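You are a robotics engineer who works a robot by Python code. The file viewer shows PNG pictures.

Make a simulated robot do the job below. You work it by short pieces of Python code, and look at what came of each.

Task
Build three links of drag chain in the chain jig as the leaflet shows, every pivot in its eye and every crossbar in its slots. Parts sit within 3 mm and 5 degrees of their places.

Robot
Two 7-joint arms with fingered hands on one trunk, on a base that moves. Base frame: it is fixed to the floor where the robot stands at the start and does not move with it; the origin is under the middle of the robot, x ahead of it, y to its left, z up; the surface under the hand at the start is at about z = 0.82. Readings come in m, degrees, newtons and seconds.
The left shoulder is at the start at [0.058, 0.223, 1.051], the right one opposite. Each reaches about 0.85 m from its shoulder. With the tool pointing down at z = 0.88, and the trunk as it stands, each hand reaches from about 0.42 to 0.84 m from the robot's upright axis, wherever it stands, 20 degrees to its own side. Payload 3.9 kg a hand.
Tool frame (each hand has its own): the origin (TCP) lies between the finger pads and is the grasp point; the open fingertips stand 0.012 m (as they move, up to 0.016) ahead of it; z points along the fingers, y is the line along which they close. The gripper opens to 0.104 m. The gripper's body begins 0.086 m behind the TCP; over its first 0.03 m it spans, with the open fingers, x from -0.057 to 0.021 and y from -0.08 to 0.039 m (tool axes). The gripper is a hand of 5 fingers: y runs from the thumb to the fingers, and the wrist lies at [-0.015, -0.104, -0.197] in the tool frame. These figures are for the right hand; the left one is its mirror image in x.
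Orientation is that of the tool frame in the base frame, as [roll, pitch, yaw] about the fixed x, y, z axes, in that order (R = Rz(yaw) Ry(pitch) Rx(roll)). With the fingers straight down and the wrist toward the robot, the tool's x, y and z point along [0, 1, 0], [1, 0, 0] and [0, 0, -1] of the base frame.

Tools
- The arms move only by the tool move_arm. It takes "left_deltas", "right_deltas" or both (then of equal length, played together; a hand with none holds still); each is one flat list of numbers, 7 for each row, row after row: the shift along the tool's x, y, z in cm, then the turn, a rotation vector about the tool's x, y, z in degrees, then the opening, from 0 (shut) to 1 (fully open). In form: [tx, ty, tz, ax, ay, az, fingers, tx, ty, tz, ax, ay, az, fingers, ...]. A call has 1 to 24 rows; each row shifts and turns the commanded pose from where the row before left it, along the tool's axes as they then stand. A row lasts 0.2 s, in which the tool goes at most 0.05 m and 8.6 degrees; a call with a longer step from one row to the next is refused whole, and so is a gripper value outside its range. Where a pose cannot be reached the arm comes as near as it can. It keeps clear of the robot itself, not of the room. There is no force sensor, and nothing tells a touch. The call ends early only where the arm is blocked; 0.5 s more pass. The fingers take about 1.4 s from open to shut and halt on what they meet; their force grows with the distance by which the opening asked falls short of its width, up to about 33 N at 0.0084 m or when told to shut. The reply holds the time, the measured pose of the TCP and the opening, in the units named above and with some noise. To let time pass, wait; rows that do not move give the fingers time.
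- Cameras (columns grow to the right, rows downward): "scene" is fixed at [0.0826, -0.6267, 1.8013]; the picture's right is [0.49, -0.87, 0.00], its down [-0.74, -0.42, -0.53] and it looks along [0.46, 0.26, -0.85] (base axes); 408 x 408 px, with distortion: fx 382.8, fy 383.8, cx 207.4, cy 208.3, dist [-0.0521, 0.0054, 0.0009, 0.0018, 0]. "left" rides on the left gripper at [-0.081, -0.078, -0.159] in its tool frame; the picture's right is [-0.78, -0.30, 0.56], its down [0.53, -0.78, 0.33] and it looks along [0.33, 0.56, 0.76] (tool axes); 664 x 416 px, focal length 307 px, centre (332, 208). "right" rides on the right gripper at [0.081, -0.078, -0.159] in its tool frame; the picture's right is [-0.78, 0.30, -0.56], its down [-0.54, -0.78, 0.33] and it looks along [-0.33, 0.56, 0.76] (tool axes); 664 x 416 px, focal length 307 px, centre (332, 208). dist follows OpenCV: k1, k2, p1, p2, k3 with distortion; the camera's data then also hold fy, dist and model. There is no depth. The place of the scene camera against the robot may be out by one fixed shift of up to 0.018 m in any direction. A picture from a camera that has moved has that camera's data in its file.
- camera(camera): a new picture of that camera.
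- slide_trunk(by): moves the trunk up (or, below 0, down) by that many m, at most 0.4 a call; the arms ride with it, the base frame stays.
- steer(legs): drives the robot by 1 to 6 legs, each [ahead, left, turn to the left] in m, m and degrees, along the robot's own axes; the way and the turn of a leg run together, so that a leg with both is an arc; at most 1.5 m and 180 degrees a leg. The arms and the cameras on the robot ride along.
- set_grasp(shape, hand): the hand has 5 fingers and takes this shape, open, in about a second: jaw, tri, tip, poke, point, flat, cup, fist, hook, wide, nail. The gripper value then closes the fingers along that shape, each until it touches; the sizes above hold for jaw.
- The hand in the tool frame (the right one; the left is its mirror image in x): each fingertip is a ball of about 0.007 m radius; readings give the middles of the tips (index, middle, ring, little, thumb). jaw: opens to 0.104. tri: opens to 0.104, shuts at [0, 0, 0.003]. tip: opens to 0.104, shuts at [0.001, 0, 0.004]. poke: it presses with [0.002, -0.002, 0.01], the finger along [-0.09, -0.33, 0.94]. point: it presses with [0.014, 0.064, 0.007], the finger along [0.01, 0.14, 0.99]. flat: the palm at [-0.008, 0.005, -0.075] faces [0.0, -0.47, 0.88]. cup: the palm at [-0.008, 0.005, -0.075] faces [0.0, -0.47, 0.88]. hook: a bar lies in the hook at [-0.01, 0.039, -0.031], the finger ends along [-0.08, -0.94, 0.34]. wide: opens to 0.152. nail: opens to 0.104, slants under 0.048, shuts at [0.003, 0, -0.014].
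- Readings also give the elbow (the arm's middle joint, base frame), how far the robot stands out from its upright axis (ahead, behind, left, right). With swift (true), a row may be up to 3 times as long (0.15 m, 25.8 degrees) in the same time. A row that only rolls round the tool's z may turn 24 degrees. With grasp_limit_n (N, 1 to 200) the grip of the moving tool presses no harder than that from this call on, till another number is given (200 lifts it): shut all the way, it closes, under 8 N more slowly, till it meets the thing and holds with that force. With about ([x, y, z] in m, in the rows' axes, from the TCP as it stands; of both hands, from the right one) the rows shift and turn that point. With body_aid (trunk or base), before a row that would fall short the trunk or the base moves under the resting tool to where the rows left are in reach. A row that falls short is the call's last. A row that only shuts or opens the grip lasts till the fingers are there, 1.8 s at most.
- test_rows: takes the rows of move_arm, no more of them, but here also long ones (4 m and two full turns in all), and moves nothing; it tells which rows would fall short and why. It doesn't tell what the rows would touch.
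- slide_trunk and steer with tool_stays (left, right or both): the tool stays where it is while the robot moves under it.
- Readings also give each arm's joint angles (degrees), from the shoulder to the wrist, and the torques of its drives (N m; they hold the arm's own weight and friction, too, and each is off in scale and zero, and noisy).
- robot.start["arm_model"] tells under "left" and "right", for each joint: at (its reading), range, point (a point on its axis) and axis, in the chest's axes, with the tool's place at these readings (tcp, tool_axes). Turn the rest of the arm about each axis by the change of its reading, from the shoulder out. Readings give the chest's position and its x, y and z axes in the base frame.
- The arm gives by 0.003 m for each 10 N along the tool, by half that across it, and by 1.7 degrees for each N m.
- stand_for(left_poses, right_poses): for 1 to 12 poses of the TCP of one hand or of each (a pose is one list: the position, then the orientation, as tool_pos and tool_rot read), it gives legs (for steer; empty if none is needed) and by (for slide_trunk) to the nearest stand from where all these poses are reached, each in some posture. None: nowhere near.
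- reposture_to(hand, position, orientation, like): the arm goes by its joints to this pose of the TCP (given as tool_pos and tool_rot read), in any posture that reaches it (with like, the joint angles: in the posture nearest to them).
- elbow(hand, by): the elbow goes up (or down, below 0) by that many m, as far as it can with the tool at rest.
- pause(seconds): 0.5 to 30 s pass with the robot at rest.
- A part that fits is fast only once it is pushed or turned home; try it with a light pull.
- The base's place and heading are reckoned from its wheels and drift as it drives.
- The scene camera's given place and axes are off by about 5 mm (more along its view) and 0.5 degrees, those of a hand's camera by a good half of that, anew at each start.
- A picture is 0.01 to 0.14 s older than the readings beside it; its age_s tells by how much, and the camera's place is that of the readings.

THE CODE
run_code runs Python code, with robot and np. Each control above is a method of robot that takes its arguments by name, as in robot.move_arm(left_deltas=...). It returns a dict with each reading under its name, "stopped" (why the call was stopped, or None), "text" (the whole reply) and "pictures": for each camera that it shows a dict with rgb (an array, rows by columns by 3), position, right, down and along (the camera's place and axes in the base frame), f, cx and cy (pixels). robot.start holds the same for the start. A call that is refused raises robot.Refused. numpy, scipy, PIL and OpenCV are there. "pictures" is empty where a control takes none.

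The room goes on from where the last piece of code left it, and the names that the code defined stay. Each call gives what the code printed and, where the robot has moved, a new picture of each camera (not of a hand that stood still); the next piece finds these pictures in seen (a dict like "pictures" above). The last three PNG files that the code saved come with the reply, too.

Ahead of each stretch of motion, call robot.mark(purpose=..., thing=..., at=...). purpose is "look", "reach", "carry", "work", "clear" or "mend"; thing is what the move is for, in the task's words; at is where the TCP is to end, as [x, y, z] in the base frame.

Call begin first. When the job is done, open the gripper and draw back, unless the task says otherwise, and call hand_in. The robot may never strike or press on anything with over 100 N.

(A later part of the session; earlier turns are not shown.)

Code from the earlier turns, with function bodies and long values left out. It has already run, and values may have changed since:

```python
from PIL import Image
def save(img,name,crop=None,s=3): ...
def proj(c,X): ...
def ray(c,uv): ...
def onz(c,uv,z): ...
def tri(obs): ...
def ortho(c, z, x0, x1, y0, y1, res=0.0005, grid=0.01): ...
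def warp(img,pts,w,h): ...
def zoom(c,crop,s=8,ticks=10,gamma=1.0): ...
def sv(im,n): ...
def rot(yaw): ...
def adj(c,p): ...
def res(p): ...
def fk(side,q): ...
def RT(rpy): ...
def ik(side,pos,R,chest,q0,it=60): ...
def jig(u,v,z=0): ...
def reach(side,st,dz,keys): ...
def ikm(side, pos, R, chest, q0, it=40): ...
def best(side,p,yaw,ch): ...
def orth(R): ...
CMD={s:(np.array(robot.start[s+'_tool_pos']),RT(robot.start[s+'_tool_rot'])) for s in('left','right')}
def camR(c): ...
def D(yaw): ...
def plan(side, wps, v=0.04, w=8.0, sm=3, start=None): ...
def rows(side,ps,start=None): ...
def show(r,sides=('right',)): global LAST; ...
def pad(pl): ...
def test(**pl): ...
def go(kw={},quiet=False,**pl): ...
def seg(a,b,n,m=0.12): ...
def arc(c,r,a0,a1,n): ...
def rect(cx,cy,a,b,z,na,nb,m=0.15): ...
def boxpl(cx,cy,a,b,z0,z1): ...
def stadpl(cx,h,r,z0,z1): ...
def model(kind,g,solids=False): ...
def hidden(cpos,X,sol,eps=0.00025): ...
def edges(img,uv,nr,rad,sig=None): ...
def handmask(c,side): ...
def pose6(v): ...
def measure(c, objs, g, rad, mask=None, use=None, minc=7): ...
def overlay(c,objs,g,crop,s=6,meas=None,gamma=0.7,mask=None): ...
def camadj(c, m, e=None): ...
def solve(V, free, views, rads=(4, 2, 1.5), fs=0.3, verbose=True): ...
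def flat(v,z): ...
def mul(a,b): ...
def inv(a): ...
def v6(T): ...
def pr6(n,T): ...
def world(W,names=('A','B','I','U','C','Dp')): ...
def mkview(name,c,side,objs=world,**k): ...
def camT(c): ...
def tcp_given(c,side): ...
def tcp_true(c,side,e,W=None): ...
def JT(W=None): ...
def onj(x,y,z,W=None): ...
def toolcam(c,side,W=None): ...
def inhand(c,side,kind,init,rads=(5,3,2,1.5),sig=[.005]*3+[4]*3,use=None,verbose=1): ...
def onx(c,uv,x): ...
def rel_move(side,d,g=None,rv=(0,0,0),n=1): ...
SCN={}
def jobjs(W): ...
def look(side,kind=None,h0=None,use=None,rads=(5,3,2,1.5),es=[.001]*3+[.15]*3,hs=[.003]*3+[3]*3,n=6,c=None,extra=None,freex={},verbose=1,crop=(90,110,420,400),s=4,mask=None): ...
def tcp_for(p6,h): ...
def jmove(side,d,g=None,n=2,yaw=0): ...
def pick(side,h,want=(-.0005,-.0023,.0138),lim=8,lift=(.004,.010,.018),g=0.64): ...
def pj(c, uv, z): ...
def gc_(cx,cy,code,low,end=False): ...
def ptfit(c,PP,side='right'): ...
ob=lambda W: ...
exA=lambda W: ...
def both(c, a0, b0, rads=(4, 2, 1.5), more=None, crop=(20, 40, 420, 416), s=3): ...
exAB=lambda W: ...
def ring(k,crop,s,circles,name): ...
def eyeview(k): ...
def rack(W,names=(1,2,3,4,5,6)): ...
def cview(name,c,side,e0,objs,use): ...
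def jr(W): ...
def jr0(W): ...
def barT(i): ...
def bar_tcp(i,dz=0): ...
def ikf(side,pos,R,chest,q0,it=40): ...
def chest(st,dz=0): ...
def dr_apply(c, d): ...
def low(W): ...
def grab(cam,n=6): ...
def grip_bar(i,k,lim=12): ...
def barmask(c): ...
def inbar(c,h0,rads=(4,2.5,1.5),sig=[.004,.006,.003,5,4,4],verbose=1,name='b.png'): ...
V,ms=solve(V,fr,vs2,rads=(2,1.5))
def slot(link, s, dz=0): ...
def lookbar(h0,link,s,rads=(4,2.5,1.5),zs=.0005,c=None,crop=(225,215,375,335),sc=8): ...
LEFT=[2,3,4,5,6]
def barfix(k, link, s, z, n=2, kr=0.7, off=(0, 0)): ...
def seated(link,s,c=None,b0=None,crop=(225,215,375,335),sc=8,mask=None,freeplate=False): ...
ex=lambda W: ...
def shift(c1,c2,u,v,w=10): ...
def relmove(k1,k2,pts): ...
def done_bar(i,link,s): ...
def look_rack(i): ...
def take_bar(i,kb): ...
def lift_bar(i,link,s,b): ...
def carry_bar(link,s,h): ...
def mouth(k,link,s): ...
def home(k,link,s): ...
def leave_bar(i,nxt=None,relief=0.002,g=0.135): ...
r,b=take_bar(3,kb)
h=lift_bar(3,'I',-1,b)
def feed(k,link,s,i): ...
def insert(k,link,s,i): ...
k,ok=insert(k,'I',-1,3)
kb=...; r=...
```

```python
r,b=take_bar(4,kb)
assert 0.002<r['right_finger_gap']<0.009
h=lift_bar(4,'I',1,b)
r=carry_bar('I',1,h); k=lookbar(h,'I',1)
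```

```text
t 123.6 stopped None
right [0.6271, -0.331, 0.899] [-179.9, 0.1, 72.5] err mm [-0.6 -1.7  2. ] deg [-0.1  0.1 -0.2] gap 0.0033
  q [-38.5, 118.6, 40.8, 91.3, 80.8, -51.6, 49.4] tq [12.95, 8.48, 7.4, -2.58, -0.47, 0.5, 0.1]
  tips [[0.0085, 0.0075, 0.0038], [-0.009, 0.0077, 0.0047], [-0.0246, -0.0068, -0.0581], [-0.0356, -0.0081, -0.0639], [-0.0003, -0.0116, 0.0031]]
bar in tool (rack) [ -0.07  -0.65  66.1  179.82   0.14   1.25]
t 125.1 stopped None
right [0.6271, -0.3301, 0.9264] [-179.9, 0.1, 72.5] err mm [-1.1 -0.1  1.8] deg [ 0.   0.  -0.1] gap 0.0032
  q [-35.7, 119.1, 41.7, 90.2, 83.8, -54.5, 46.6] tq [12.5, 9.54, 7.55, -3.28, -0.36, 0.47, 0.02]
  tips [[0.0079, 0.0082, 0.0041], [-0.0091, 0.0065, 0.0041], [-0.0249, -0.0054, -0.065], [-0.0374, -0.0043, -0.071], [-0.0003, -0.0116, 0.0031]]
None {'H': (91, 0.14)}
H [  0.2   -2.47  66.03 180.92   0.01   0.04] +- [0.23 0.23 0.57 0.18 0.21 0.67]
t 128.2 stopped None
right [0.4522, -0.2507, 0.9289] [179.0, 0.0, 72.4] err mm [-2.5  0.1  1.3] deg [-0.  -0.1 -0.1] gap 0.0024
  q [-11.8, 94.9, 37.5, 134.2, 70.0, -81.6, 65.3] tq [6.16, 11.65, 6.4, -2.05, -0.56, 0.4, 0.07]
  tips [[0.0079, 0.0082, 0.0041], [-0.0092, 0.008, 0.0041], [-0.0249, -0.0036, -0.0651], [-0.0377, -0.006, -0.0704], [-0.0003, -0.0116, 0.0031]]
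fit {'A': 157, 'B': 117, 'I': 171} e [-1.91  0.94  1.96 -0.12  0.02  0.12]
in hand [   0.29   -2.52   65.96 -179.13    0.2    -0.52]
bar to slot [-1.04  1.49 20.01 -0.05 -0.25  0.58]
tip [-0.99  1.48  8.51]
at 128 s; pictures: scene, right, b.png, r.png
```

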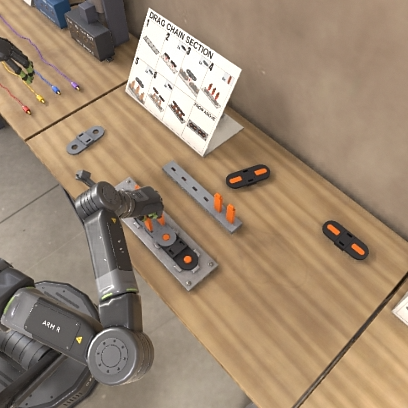

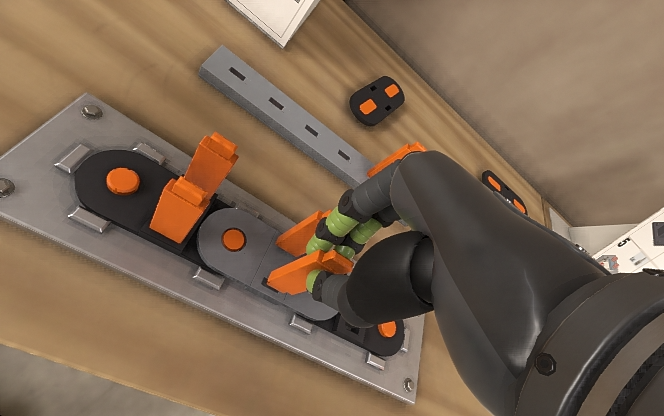

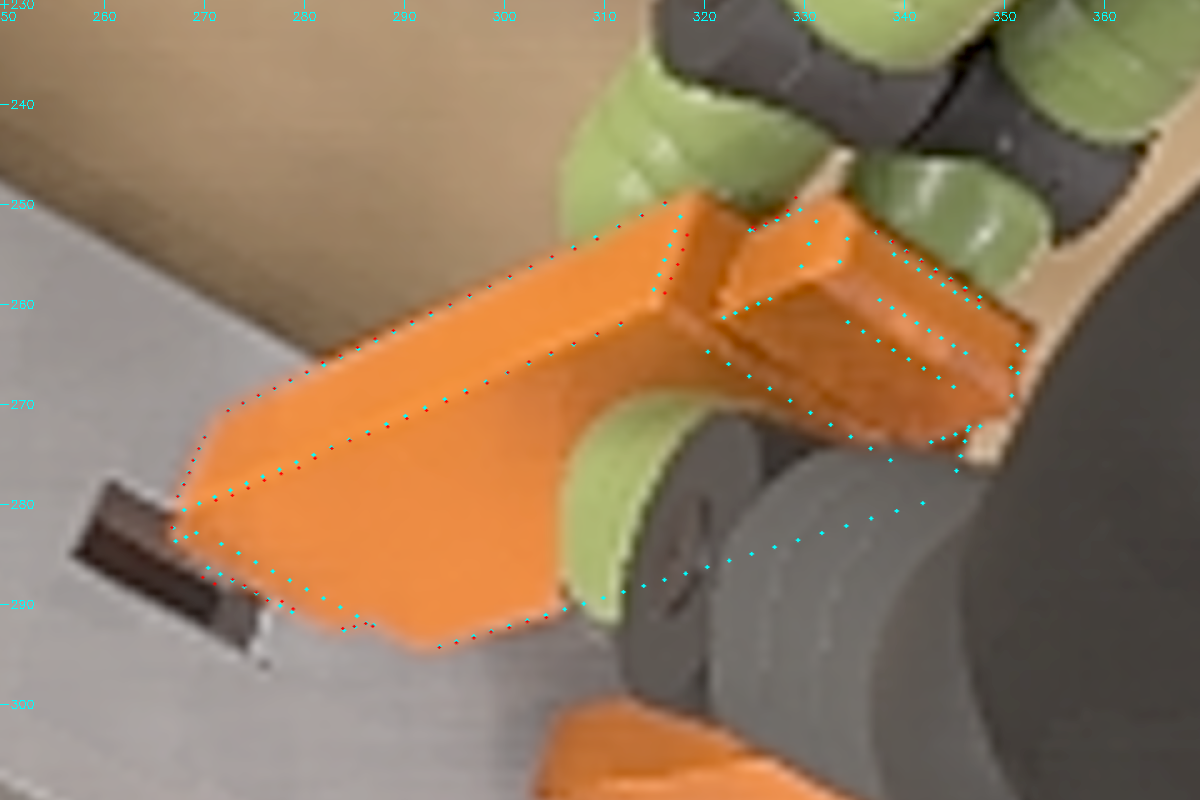

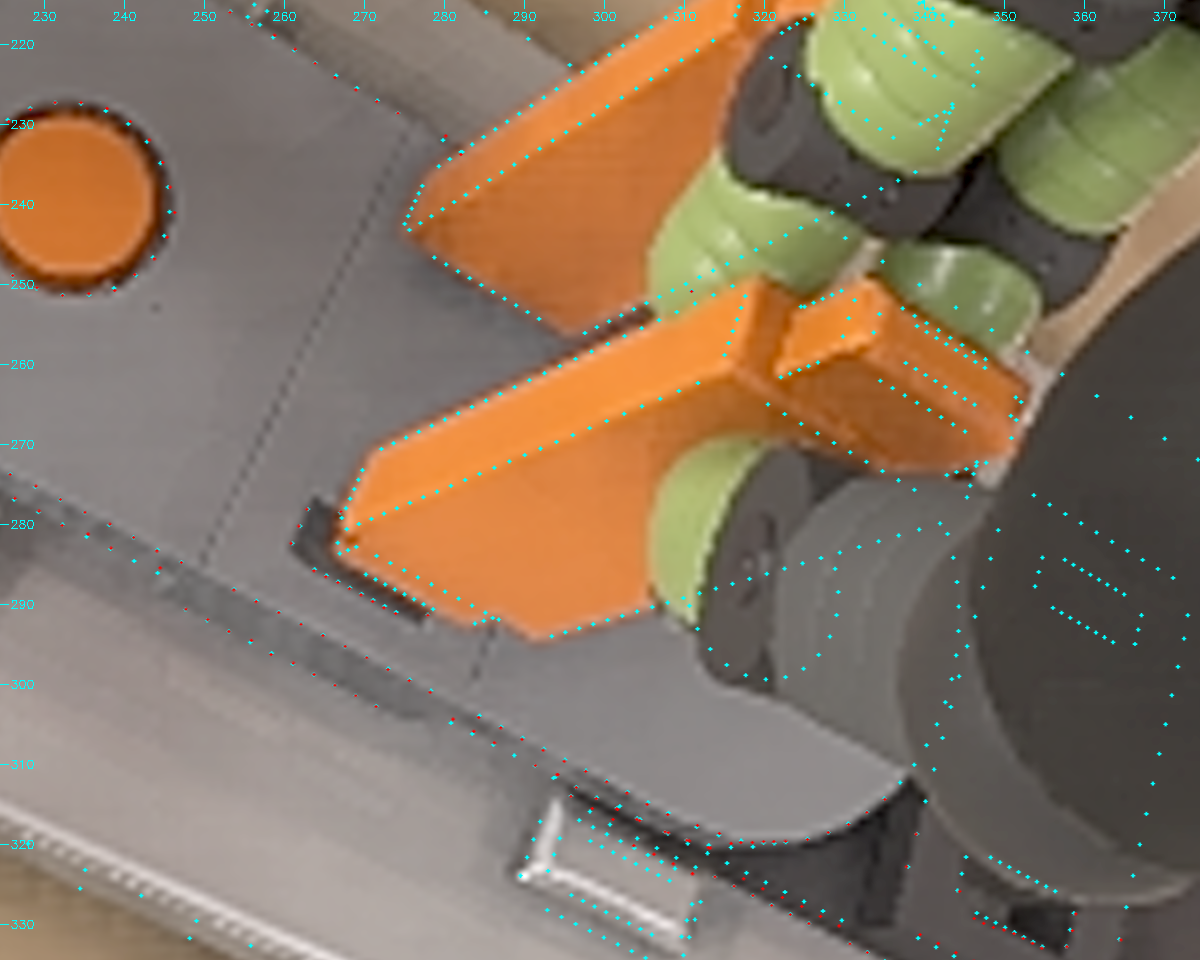

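```python
k,ok=insert(k,'I',1,4)
if ok: r=leave_bar(4,5); kb=look_rack(5)
```

```text
fit {'A': 157, 'B': 120, 'I': 167} e [-1.36  0.59  0.8  -0.08  0.01  0.13]
in hand [   0.28   -2.46   65.9  -179.21    0.22   -0.07]
bar to slot [ 0.6  -0.64 13.1  -0.02 -0.29 -0.37]
tip [ 0.66 -0.65  1.61]
t 130.2 stopped None
right [0.4548, -0.2497, 0.9174] [179.2, 0.0, 71.9] err mm [-0.3  1.1  1.3] deg [ 0.  -0.  -0.3] gap 0.0021
  q [-13.2, 94.9, 36.0, 134.4, 67.8, -80.0, 66.7] tq [6.19, 11.66, 6.35, -2.06, -0.72, 0.39, 0.11]
  tips [[0.0085, 0.0077, 0.0042], [-0.0083, 0.0081, 0.0044], [-0.0249, -0.0036, -0.0651], [-0.0377, -0.006, -0.0704], [-0.0003, -0.0116, 0.0031]]
fit {'A': 156, 'B': 117, 'I': 167} e [-1.42  1.33  1.8  -0.13  0.08  0.19]
in hand [   0.06   -2.16   65.88 -179.41   -0.12   -1.24]
bar to slot [-0.56 -1.04  7.42 -0.23  0.02  0.83]
tip [-0.56 -1.09 -4.07]
t 131.6 stopped None
right [0.4533, -0.2504, 0.9086] [179.1, 0.0, 71.9] err mm [-1.7  0.9  3.7] deg [-0.1 -0.  -0.2] gap 0.0033
  q [-14.1, 94.5, 34.9, 134.8, 65.9, -79.0, 67.5] tq [6.41, 10.21, 5.97, -1.13, -0.49, 0.08, 0.0]
  tips [[0.0094, 0.0079, 0.004], [-0.0099, 0.008, 0.0043], [-0.0249, -0.0036, -0.0651], [-0.0377, -0.006, -0.0704], [-0.0003, -0.0116, 0.0031]]
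bar to slot [ 0.14 -0.15 -0.2  -0.6   0.87  0.48]
in hand [   0.25   -2.98   63.54 -179.68   -0.95   -0.91]
tcp [ 455.37 -251.07  905.9   179.09   -0.09   72.07]
t 137.0 stopped None
right [0.6112, -0.3761, 0.9046] [-180.0, 0.2, 72.6] err mm [-0.9  1.8  1. ] deg [-0.2  0.1 -0.1] gap 0.023
  q [-36.1, 113.2, 40.1, 88.6, 83.1, -52.0, 40.1] tq [11.79, 10.36, 7.64, -2.69, -0.3, 0.53, 0.07]
  tips [[0.0092, 0.0192, 0.004], [-0.0094, 0.02, 0.0037], [-0.025, -0.0067, -0.0549], [-0.037, -0.0081, -0.0619], [0.0003, -0.0196, 0.003]]
None {'K': (98, 0.09), 'X5': (93, 0.18), 'X6': (8, 1.22)}
e [-1.19  0.11 -0.65 -0.04  0.09  0.24] +- [0.4  0.31 0.46 0.08 0.1  0.04]
tcp [ 613.36 -376.6   902.93 -179.97    0.2    72.77]
bar in tool [  -1.37   -0.8    72.37 -179.9     0.22    1.24]
at 137 s; pictures: scene, right, seat.png, r.png
```

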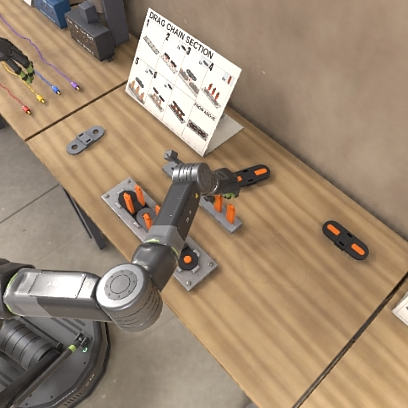

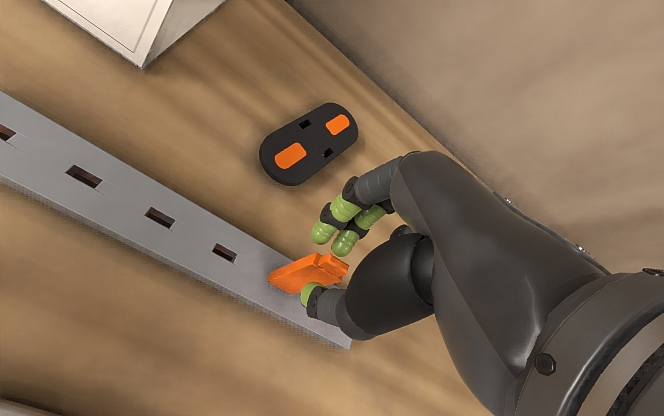

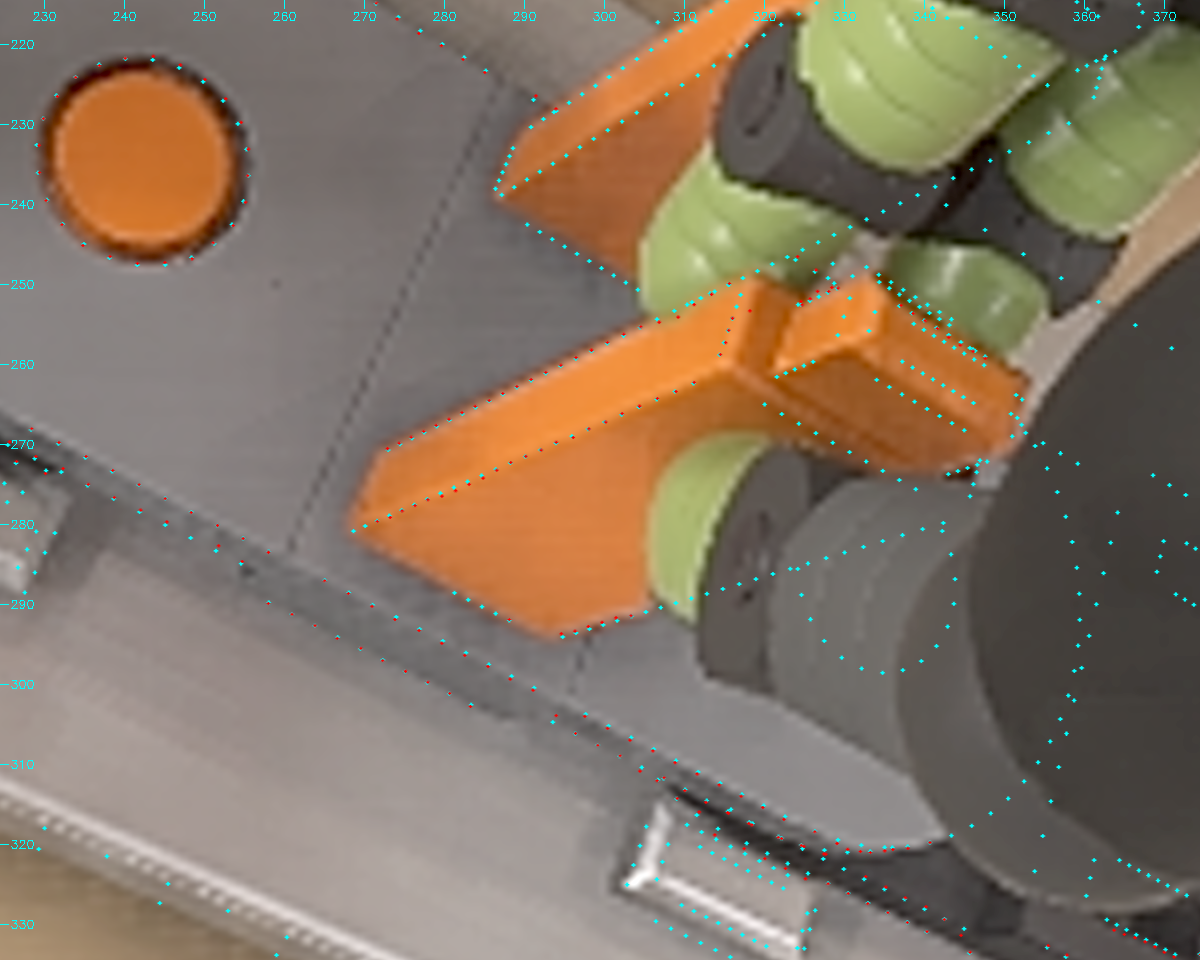

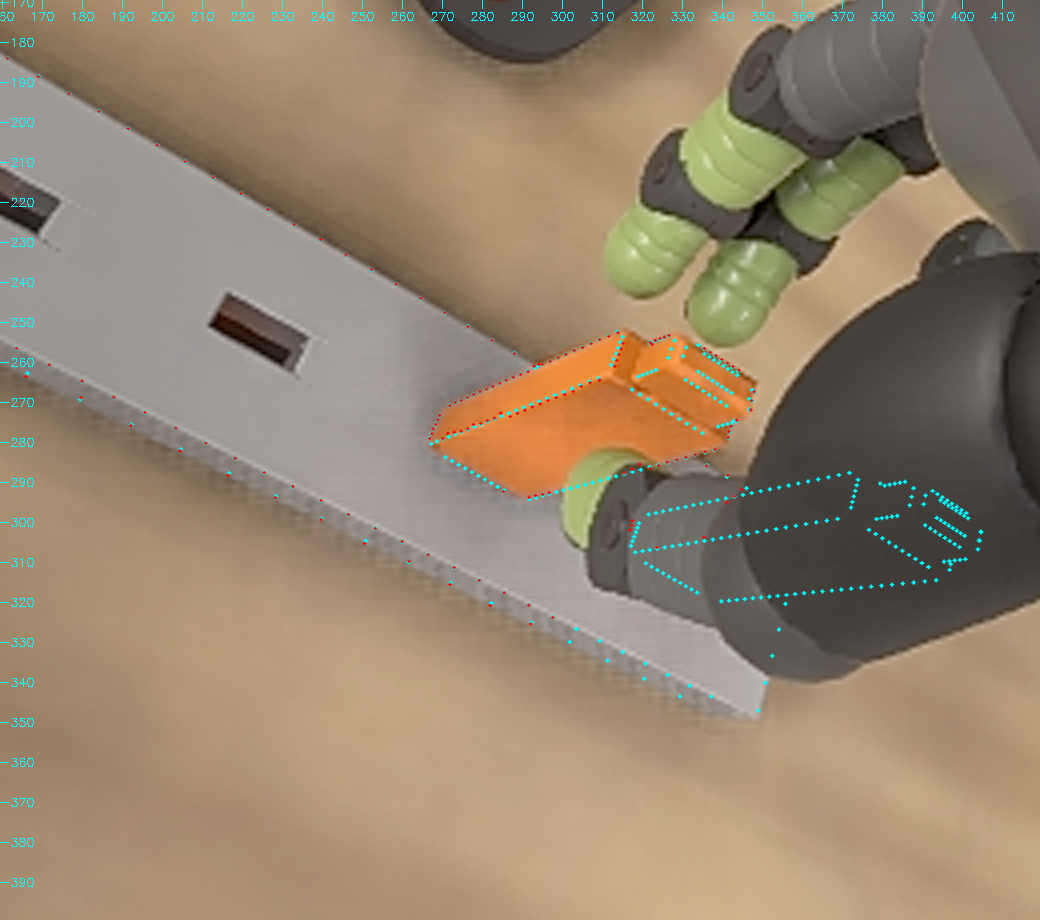

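```python
def take_bar(i,kb):
    r=grip_bar(i,kb); c=grab('right',8)
    def ex(W):
        o=rack(W,LEFT); o['X%d'%i]=('X',mul(o['X%d'%i][1],pose6(W['x']))); return o
    k2=look('right',c=c,extra=ex,freex={'x':(np.zeros(6),[.0003,.0003,.0001,2,2,1.5])},use=['K','X%d'%i]+['X%d'%j for j in LEFT if j>i+1],es=[.002]*3+[.12]*3,verbose=0,mask=barmask(c))
    b=v6(mul(inv(k2['T']),k2['objs']['X%d'%i][1])); pr6('bar in tool (rack)',pose6(b)); return r,b
r,b=take_bar(5,kb)
assert 0.001<r['right_finger_gap']<0.009
h=lift_bar(5,'B',-1,b)
r=carry_bar('B',-1,h); k=lookbar(h,'B',-1)
```

```text
t 138.8 stopped None
right [0.6112, -0.379, 0.8992] [-180.0, 0.2, 72.6] err mm [-1.1 -1.8  2.1] deg [-0.2  0.1 -0.1] gap 0.0028
  q [-36.4, 112.9, 39.8, 88.9, 82.6, -51.5, 40.5] tq [11.98, 9.82, 7.56, -2.44, -0.33, 0.48, 0.03]
  tips [[0.0087, 0.0083, 0.0048], [-0.0094, 0.0104, 0.0032], [-0.0248, -0.0069, -0.0567], [-0.0361, -0.0074, -0.0633], [-0.0001, -0.0113, 0.003]]
bar in tool (rack) [ -0.65   0.24  67.79 179.41   0.38  -2.2 ]
t 140.3 stopped None
right [0.6103, -0.379, 0.9268] [-180.0, 0.1, 72.6] err mm [-2.  -1.8  0.4] deg [ 0.  -0.  -0.2] gap 0.0025
  q [-33.4, 113.2, 40.6, 88.1, 85.0, -54.9, 38.0] tq [11.97, 10.86, 7.7, -3.04, -0.28, 0.51, 0.06]
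  tips [[0.0098, 0.007, 0.004], [-0.0081, 0.0093, 0.0042], [-0.0255, -0.0041, -0.0659], [-0.037, -0.0066, -0.0709], [-0.0001, -0.0113, 0.003]]
None {'H': (92, 0.12)}
H [ -0.22  -0.4   67.72 180.1    0.68  -5.62] +- [0.24 0.24 0.57 0.16 0.18 0.55]
t 142.6 stopped None
right [0.4623, -0.3471, 0.9307] [179.8, 0.5, 67.3] err mm [-1.5 -1.2  1.5] deg [ 0.1 -0.1 -0.1] gap 0.003
  q [-11.3, 83.3, 41.4, 122.3, 66.6, -86.4, 47.8] tq [6.02, 12.69, 6.82, -0.59, -0.62, 0.54, 0.07]
  tips [[0.0098, 0.007, 0.004], [-0.0081, 0.0093, 0.0042], [-0.0247, -0.0042, -0.0658], [-0.0367, -0.0058, -0.0718], [-0.0001, -0.0113, 0.003]]
fit {'A': 36, 'B': 181, 'I': 200} e [-1.06  1.03  1.54 -0.07 -0.02  0.09]
in hand [  -0.25   -0.93   67.64 -179.24    0.48   -5.18]
bar to slot [-1.51  0.86 17.95  0.61 -0.   -0.32]
tip [-1.51  0.99  6.46]
at 143 s; pictures: scene, right, b.png, r.png
```

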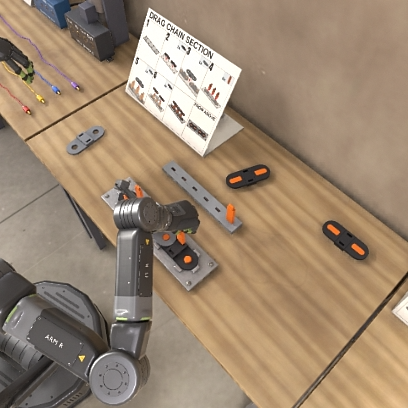

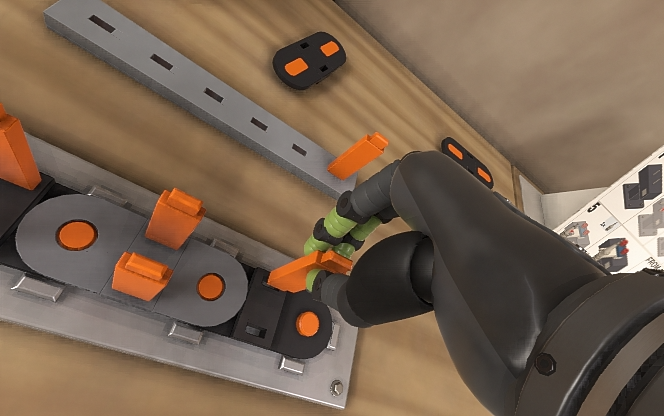

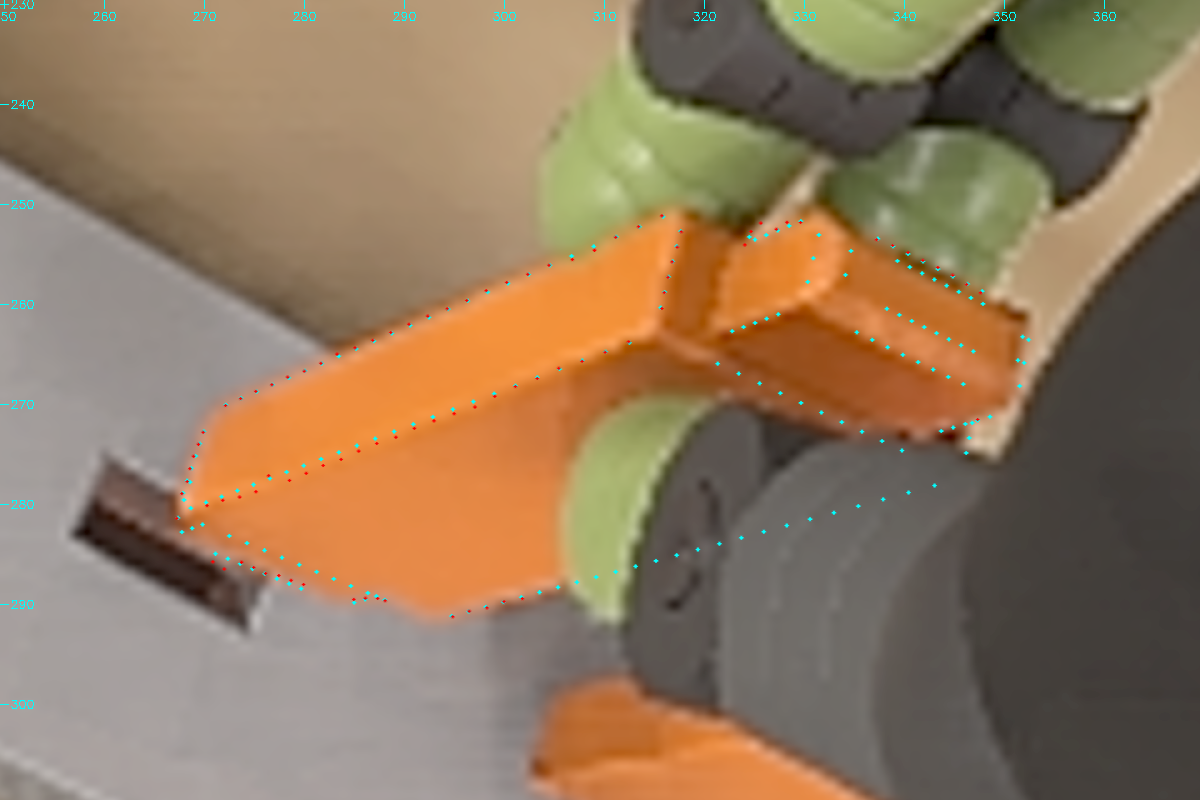

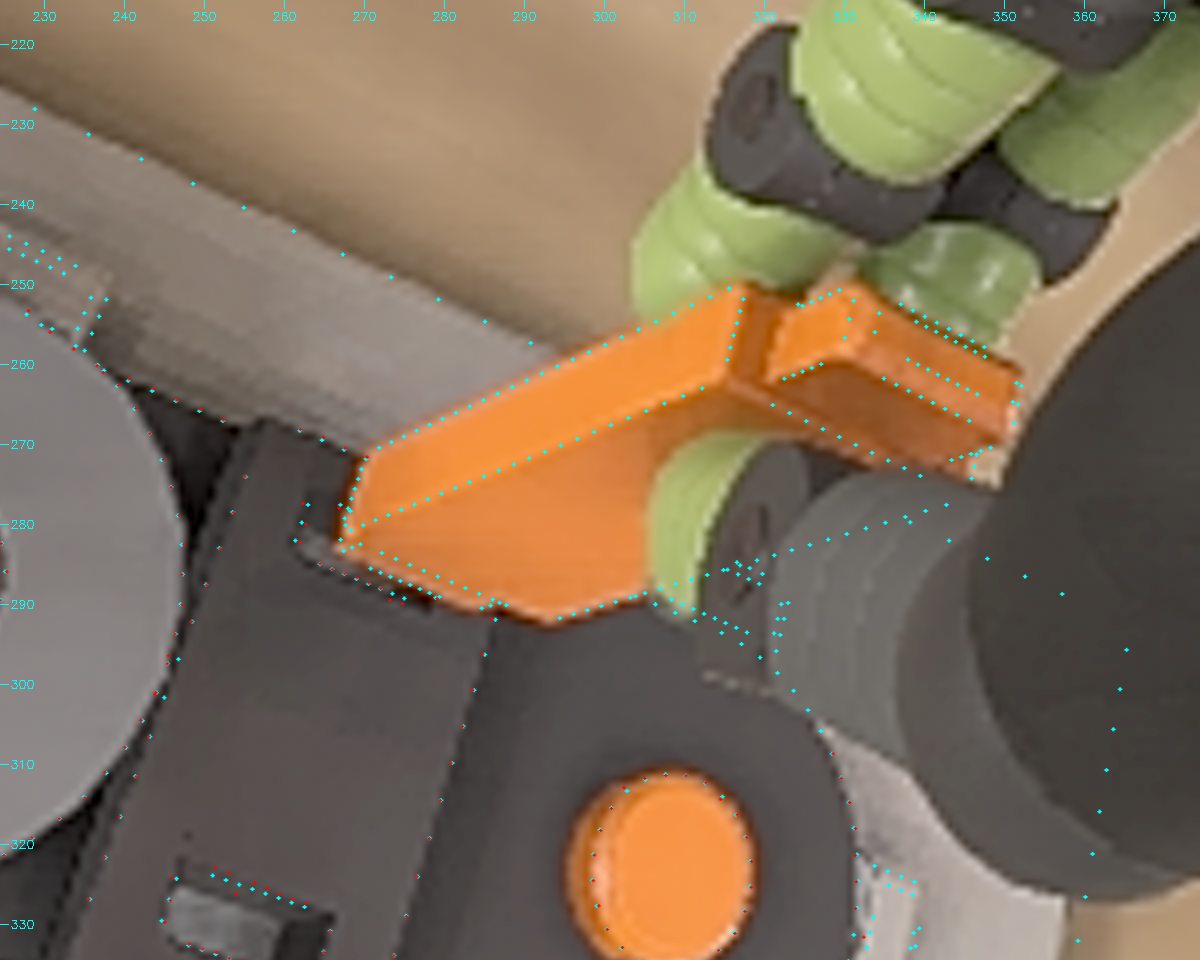

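```python
k,ok=insert(k,'B',-1,5)
if ok: r=leave_bar(5,6); kb=look_rack(6)
```

```text
fit {'A': 36, 'B': 179, 'I': 200} e [-2.14  0.38  1.56 -0.05 -0.08  0.11]
in hand [  -0.22   -0.94   67.57 -179.26    0.48   -5.05]
bar to slot [ 0.06 -0.65 13.37  0.08 -0.05 -0.39]
tip [ 0.07 -0.63  1.88]
t 144.5 stopped None
right [0.4614, -0.3453, 0.9183] [179.1, 0.4, 67.3] err mm [-2.4  0.9  0.5] deg [-0.1 -0.2 -0.4] gap 0.003
  q [-12.0, 82.3, 40.5, 123.3, 64.7, -85.2, 48.5] tq [5.4, 13.37, 6.73, -0.44, -0.58, 0.56, 0.13]
  tips [[0.0098, 0.007, 0.004], [-0.0081, 0.0093, 0.0042], [-0.0247, -0.0042, -0.0658], [-0.0367, -0.0058, -0.0718], [-0.0001, -0.0113, 0.003]]
fit {'A': 34, 'B': 173, 'I': 200} e [-1.76  0.69 -0.58 -0.11 -0.06  0.18]
in hand [  -0.23   -0.97   67.51 -179.24    0.46   -4.97]
bar to slot [ 0.49  0.08  8.02  0.06 -0.02 -0.52]
tip [ 0.49  0.1  -3.48]
t 145.8 stopped None
right [0.4637, -0.3442, 0.9167] [178.6, 0.2, 67.4] err mm [ 0.1  1.7 10.2] deg [-0.1 -0.7 -0.1] gap 0.0043
  q [-16.2, 82.6, 43.4, 123.6, 64.1, -83.4, 49.3] tq [-0.57, 9.38, 0.69, -0.66, 0.81, -0.55, 0.02]
  tips [[0.0083, 0.007, 0.0042], [-0.009, 0.0079, 0.0034], [-0.0247, -0.0042, -0.0658], [-0.0367, -0.0058, -0.0718], [-0.0001, -0.0113, 0.003]]
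bar to slot [ 0.17 -0.16 -0.46 -0.93  2.99  0.2 ]
in hand [  -2.58   -2.03   74.06 -179.51   -2.58   -5.71]
tcp [ 464.65 -344.    916.14  178.54    0.26   67.55]
t 150.5 stopped None
right [0.5946, -0.4271, 0.8919] [-179.1, 0.2, 72.7] err mm [ -2.7  -1.2 -11.8] deg [0.1 0.9 0. ] gap 0.0226
  q [-33.3, 108.9, 36.6, 84.6, 86.8, -50.9, 30.1] tq [11.66, 11.17, 7.76, -2.24, -0.3, 0.63, 0.07]
  tips [[0.0078, 0.0186, 0.004], [-0.0094, 0.0193, 0.0044], [-0.0256, -0.0072, -0.0565], [-0.0358, -0.0086, -0.0617], [-0.0004, -0.0204, 0.0026]]
None {'K': (97, 0.07), 'X6': (92, 0.22)}
e [-0.39  0.07 -1.41 -0.03  0.08  0.21] +- [0.39 0.32 0.43 0.08 0.1  0.04]
tcp [ 595.48 -426.23  892.93 -179.29    0.39   72.99]
bar in tool [  1.25   2.39  62.25 179.28   0.51   1.55]
at 151 s; pictures: scene, right, seat.png, r.png
```

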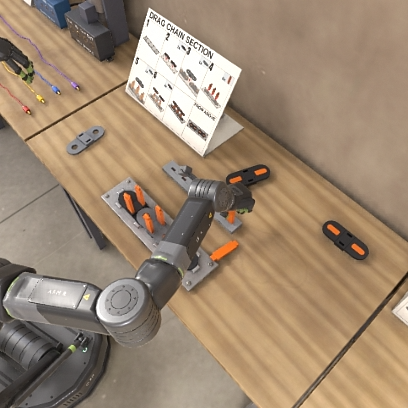

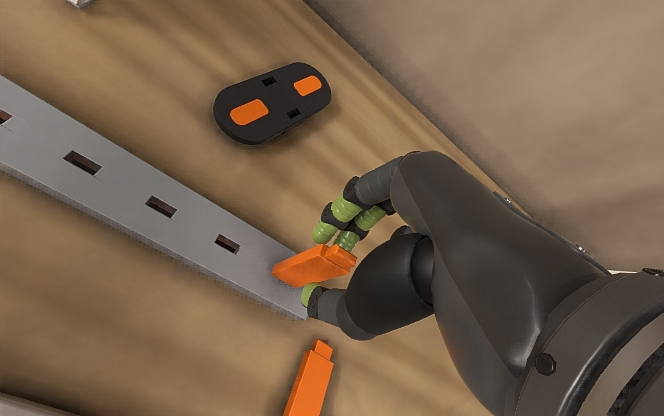

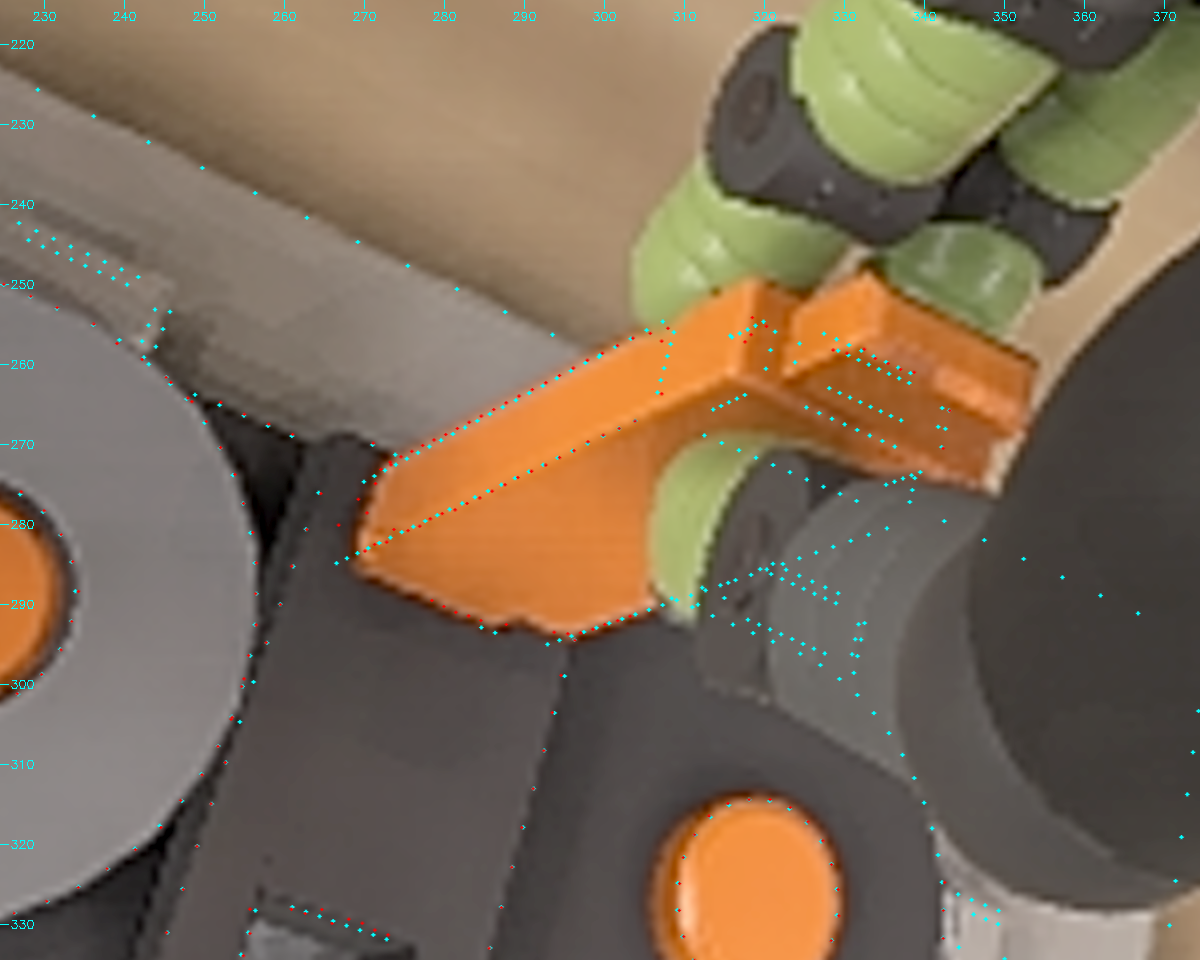

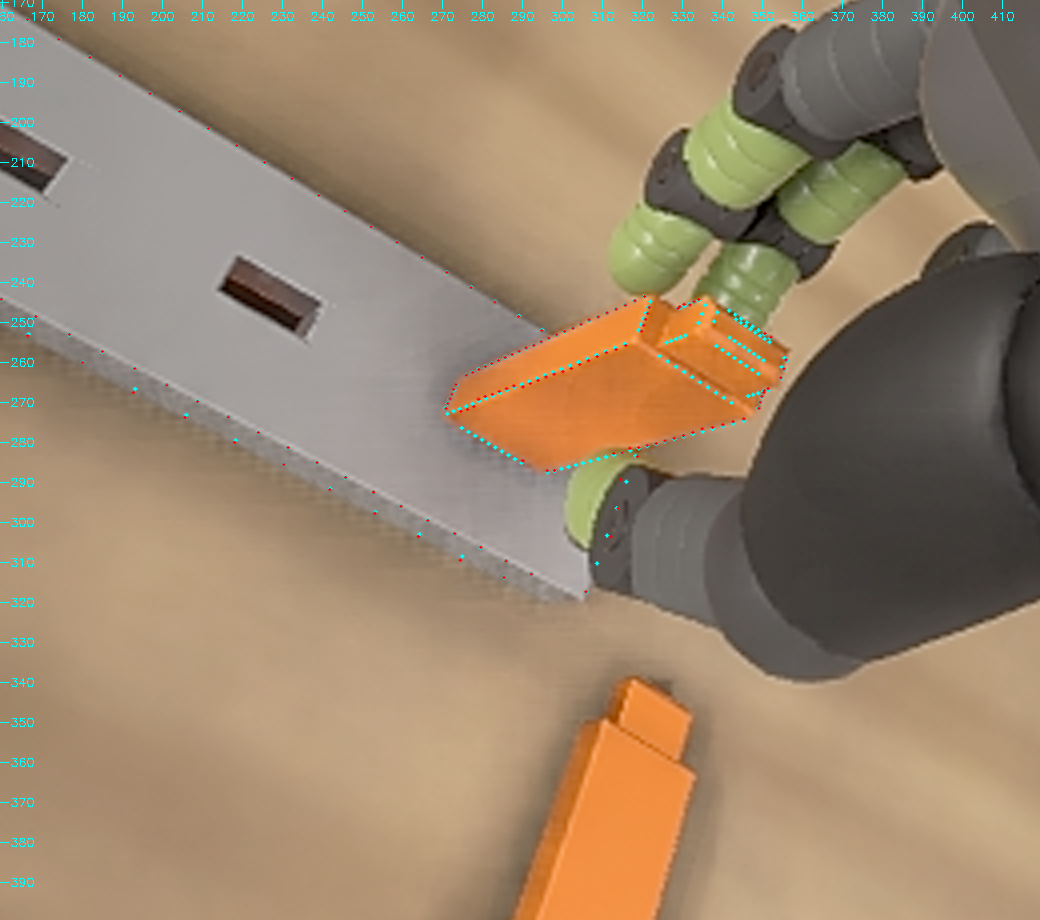

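```python
del SCN['Y5']
S40=grab('scene',12); sv(zoom(S40,(100,165,260,300),8,gamma=.8)[0],'s.png')
kb6=kb
WANT=np.array([-.0005,0.0,.0635])
r,b=take_bar(6,kb)
assert 0.001<r['right_finger_gap']<0.009
```

```text
t 152.6 stopped None
right [0.5987, -0.4265, 0.8952] [179.9, -0.2, 72.3] err mm [ 0.4 -1.3  1.1] deg [ 0.2 -0.2 -0.4] gap 0.0043
  q [-33.4, 108.9, 36.5, 84.7, 86.1, -49.9, 31.3] tq [11.52, 11.47, 7.51, -2.12, -0.3, 0.59, 0.06]
  tips [[0.0085, 0.0077, 0.0036], [-0.0086, 0.0089, 0.0038], [-0.024, -0.0074, -0.0586], [-0.0362, -0.0077, -0.0655], [0.0006, -0.0118, 0.0031]]
bar in tool (rack) [  -1.13   -1.85   63.12 -178.2    -0.12   -1.97]
at 153 s; pictures: scene, right, s.png, r.png
```

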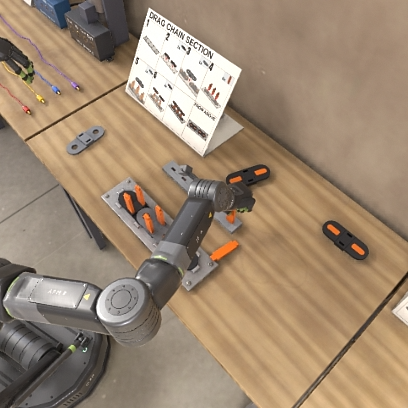

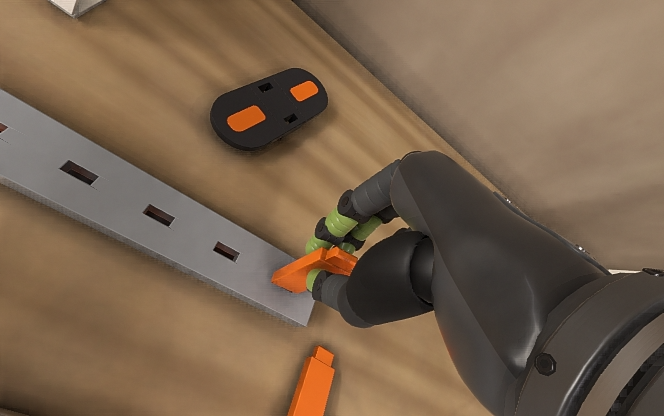

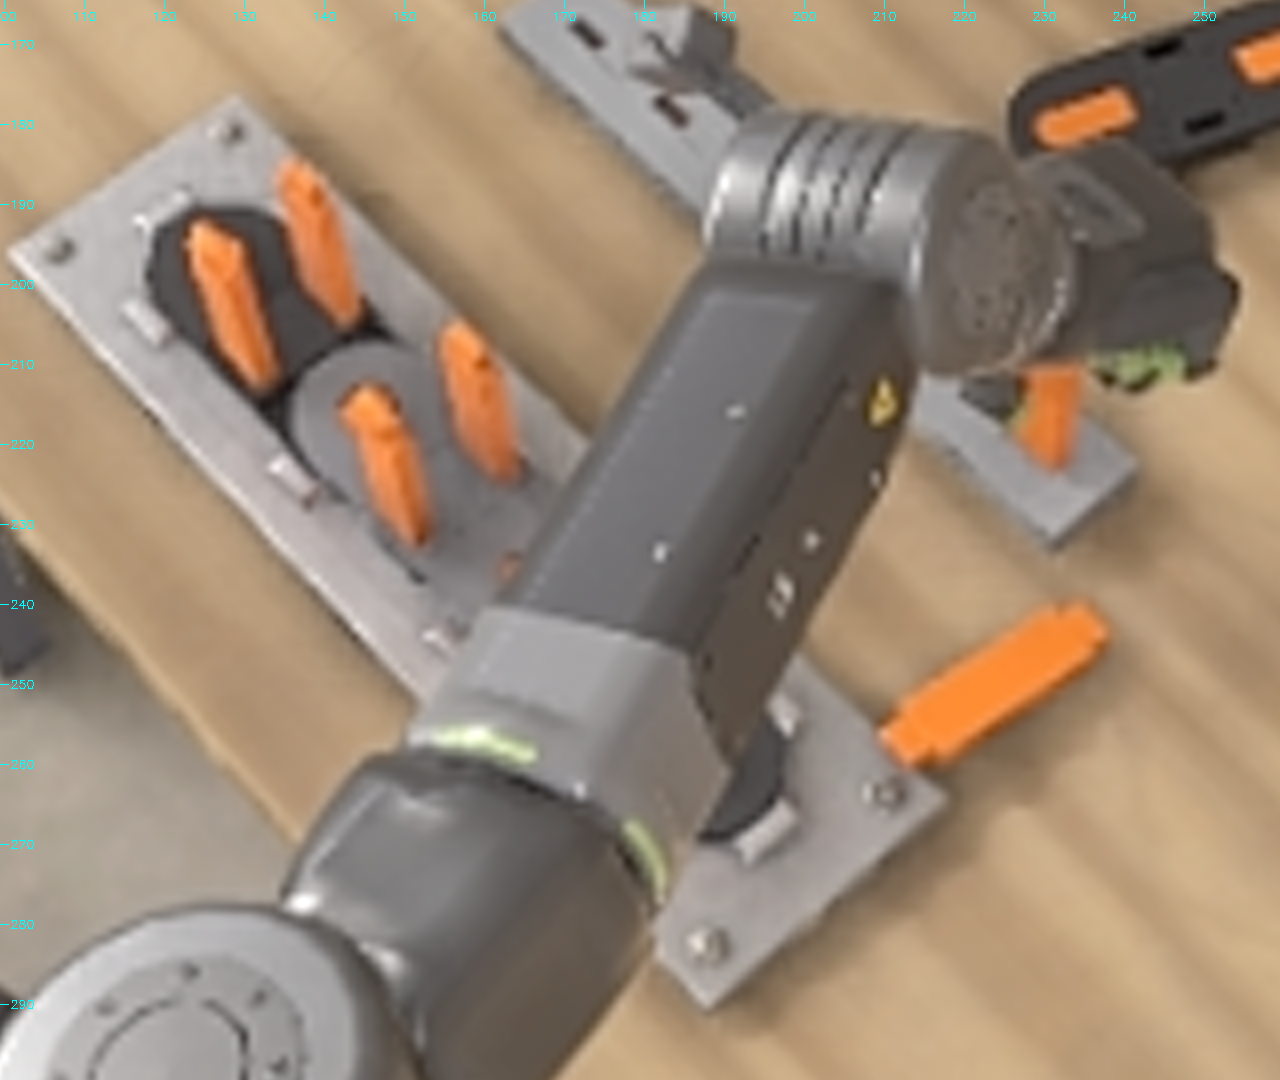

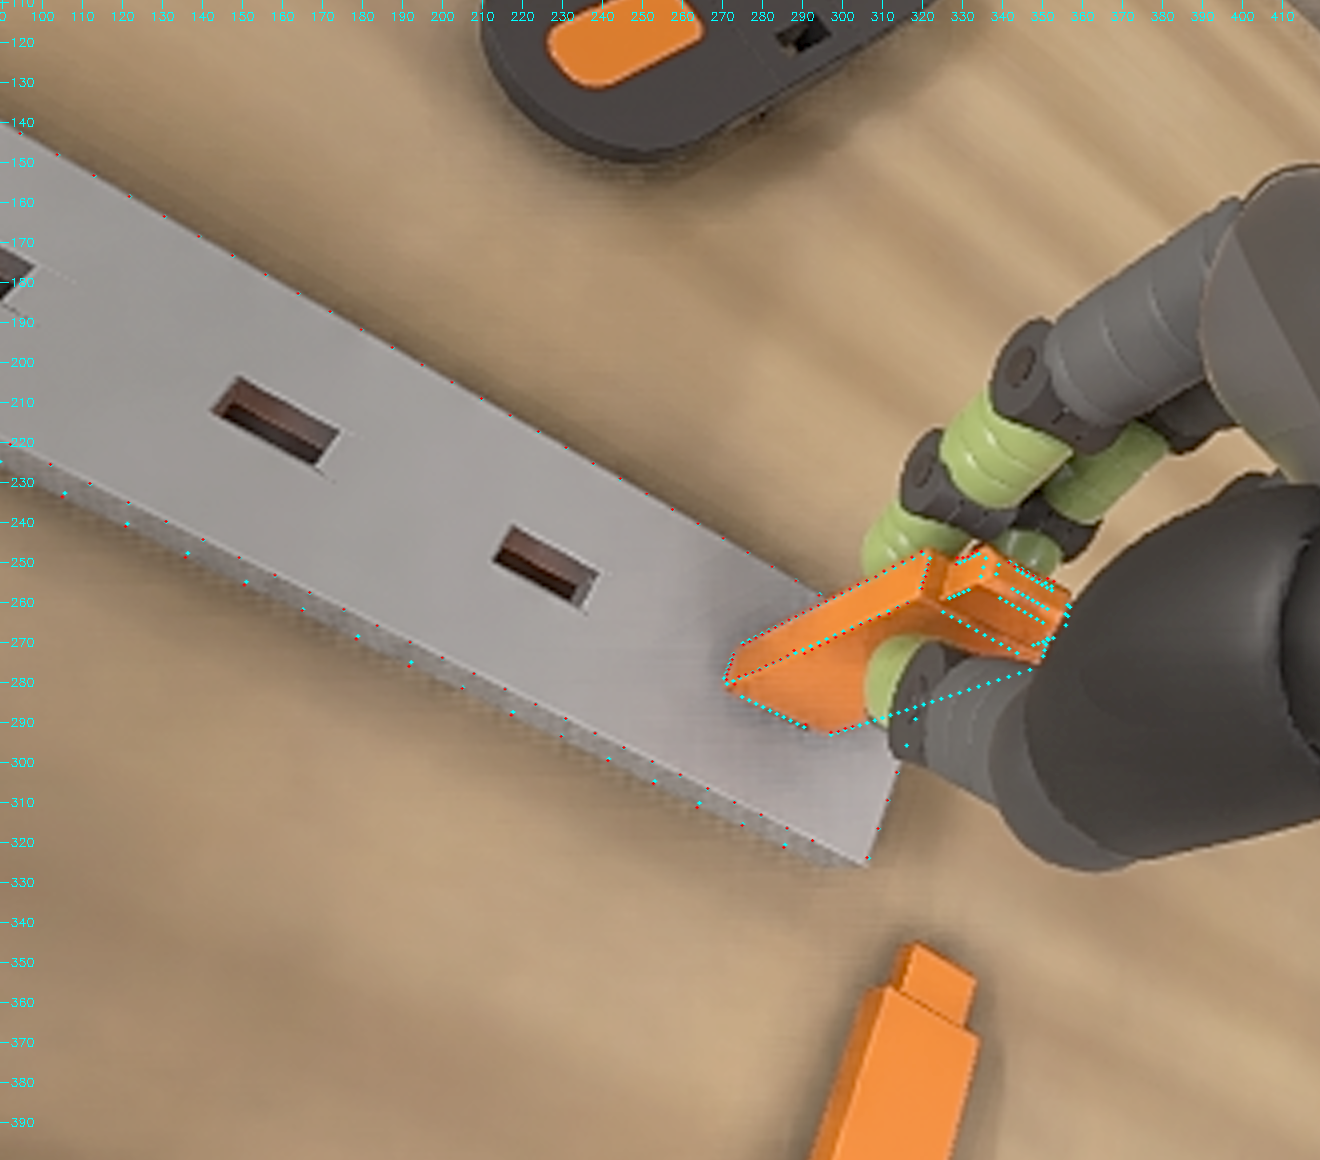

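```python
b[2]-=.0008
h=lift_bar(6,'B',-1,b)
r=carry_bar('B',-1,h); k=lookbar(h,'B',-1)
kk=look('right',c=k['c'],extra=lambda W:{'A':('LO',mul(JT(),flat(W['a'],0))),'B':('LO',mul(JT(),flat(W['b_'],0))),'I':('LI',mul(JT(),flat(W['i'],0))),'H':k['objs']['H']},freex={'a':(V['a'],[.0005,.0005,.4]),'b_':(V['b_'],[.001,.001,1]),'i':(V['i'],[.0001,.0001,.05])},use=['A','B','I'],es=[.0015]*3+[.12]*3,mask=barmask(k['c']),crop=(160,215,400,385),s=5); CMD['right']=k['T']; print(V['b_'],V['i'])
```

```text
t 154.1 stopped None
right [0.598, -0.4244, 0.9217] [179.9, -0.2, 72.3] err mm [-1.3  1.4 -0.1] deg [ 0.   0.  -0.2] gap 0.0044
  q [-30.6, 109.7, 37.4, 83.9, 88.0, -53.4, 29.7] tq [11.7, 11.59, 7.74, -2.78, -0.18, 0.58, 0.04]
  tips [[0.0085, 0.0077, 0.0036], [-0.0086, 0.0089, 0.0038], [-0.0247, -0.0056, -0.0652], [-0.0371, -0.0044, -0.0698], [0.0006, -0.0118, 0.0031]]
None {'H': (89, 0.13)}
H [ -1.12  -1.98  62.33 182.19  -0.34  -4.53] +- [0.24 0.24 0.57 0.18 0.18 0.63]
t 156.6 stopped None
right [0.4614, -0.344, 0.9233] [178.2, -0.5, 68.4] err mm [-1.7  2.1 -0.6] deg [ 0.1  0.3 -0.1] gap 0.0034
  q [-10.9, 80.3, 40.4, 123.7, 64.3, -84.9, 46.7] tq [5.46, 13.56, 6.78, -0.87, -0.44, 0.63, 0.09]
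  tips [[0.0085, 0.0077, 0.0036], [-0.0086, 0.0089, 0.0038], [-0.0251, -0.0044, -0.0661], [-0.0371, -0.0044, -0.0698], [-0.0007, -0.0099, 0.0032]]
fit {'A': 38, 'B': 180, 'I': 199} e [-1.15  1.7   1.72 -0.07 -0.03  0.12]
in hand [  -1.04   -1.78   62.24 -178.48   -1.31   -4.7 ]
bar to slot [ 0.31  1.14 18.   -0.24  0.89  0.22]
tip [0.13 1.09 6.51]
None {'A': (43, 0.46), 'B': (180, 0.18), 'I': (200, 0.19)}
e [-1.15  1.67  1.8  -0.04 -0.07  0.06] +- [0.4  0.45 0.25 0.1  0.09 0.07]
a [87.84 -0.52  0.64] +- [0.19 0.2  0.27]
b_ [-89.45  -0.95   0.64] +- [0.17 0.16 0.12]
i [-0.24 -0.64 -0.11] +- [0.1  0.1  0.05]
tcp [ 462.44 -345.65  922.72  178.29   -0.56   68.63]
[-0.08958645 -0.00088302  0.40736281] [-0.00030099 -0.00063016 -0.11348022]
at 157 s; pictures: scene, right, b.png, r.png
```

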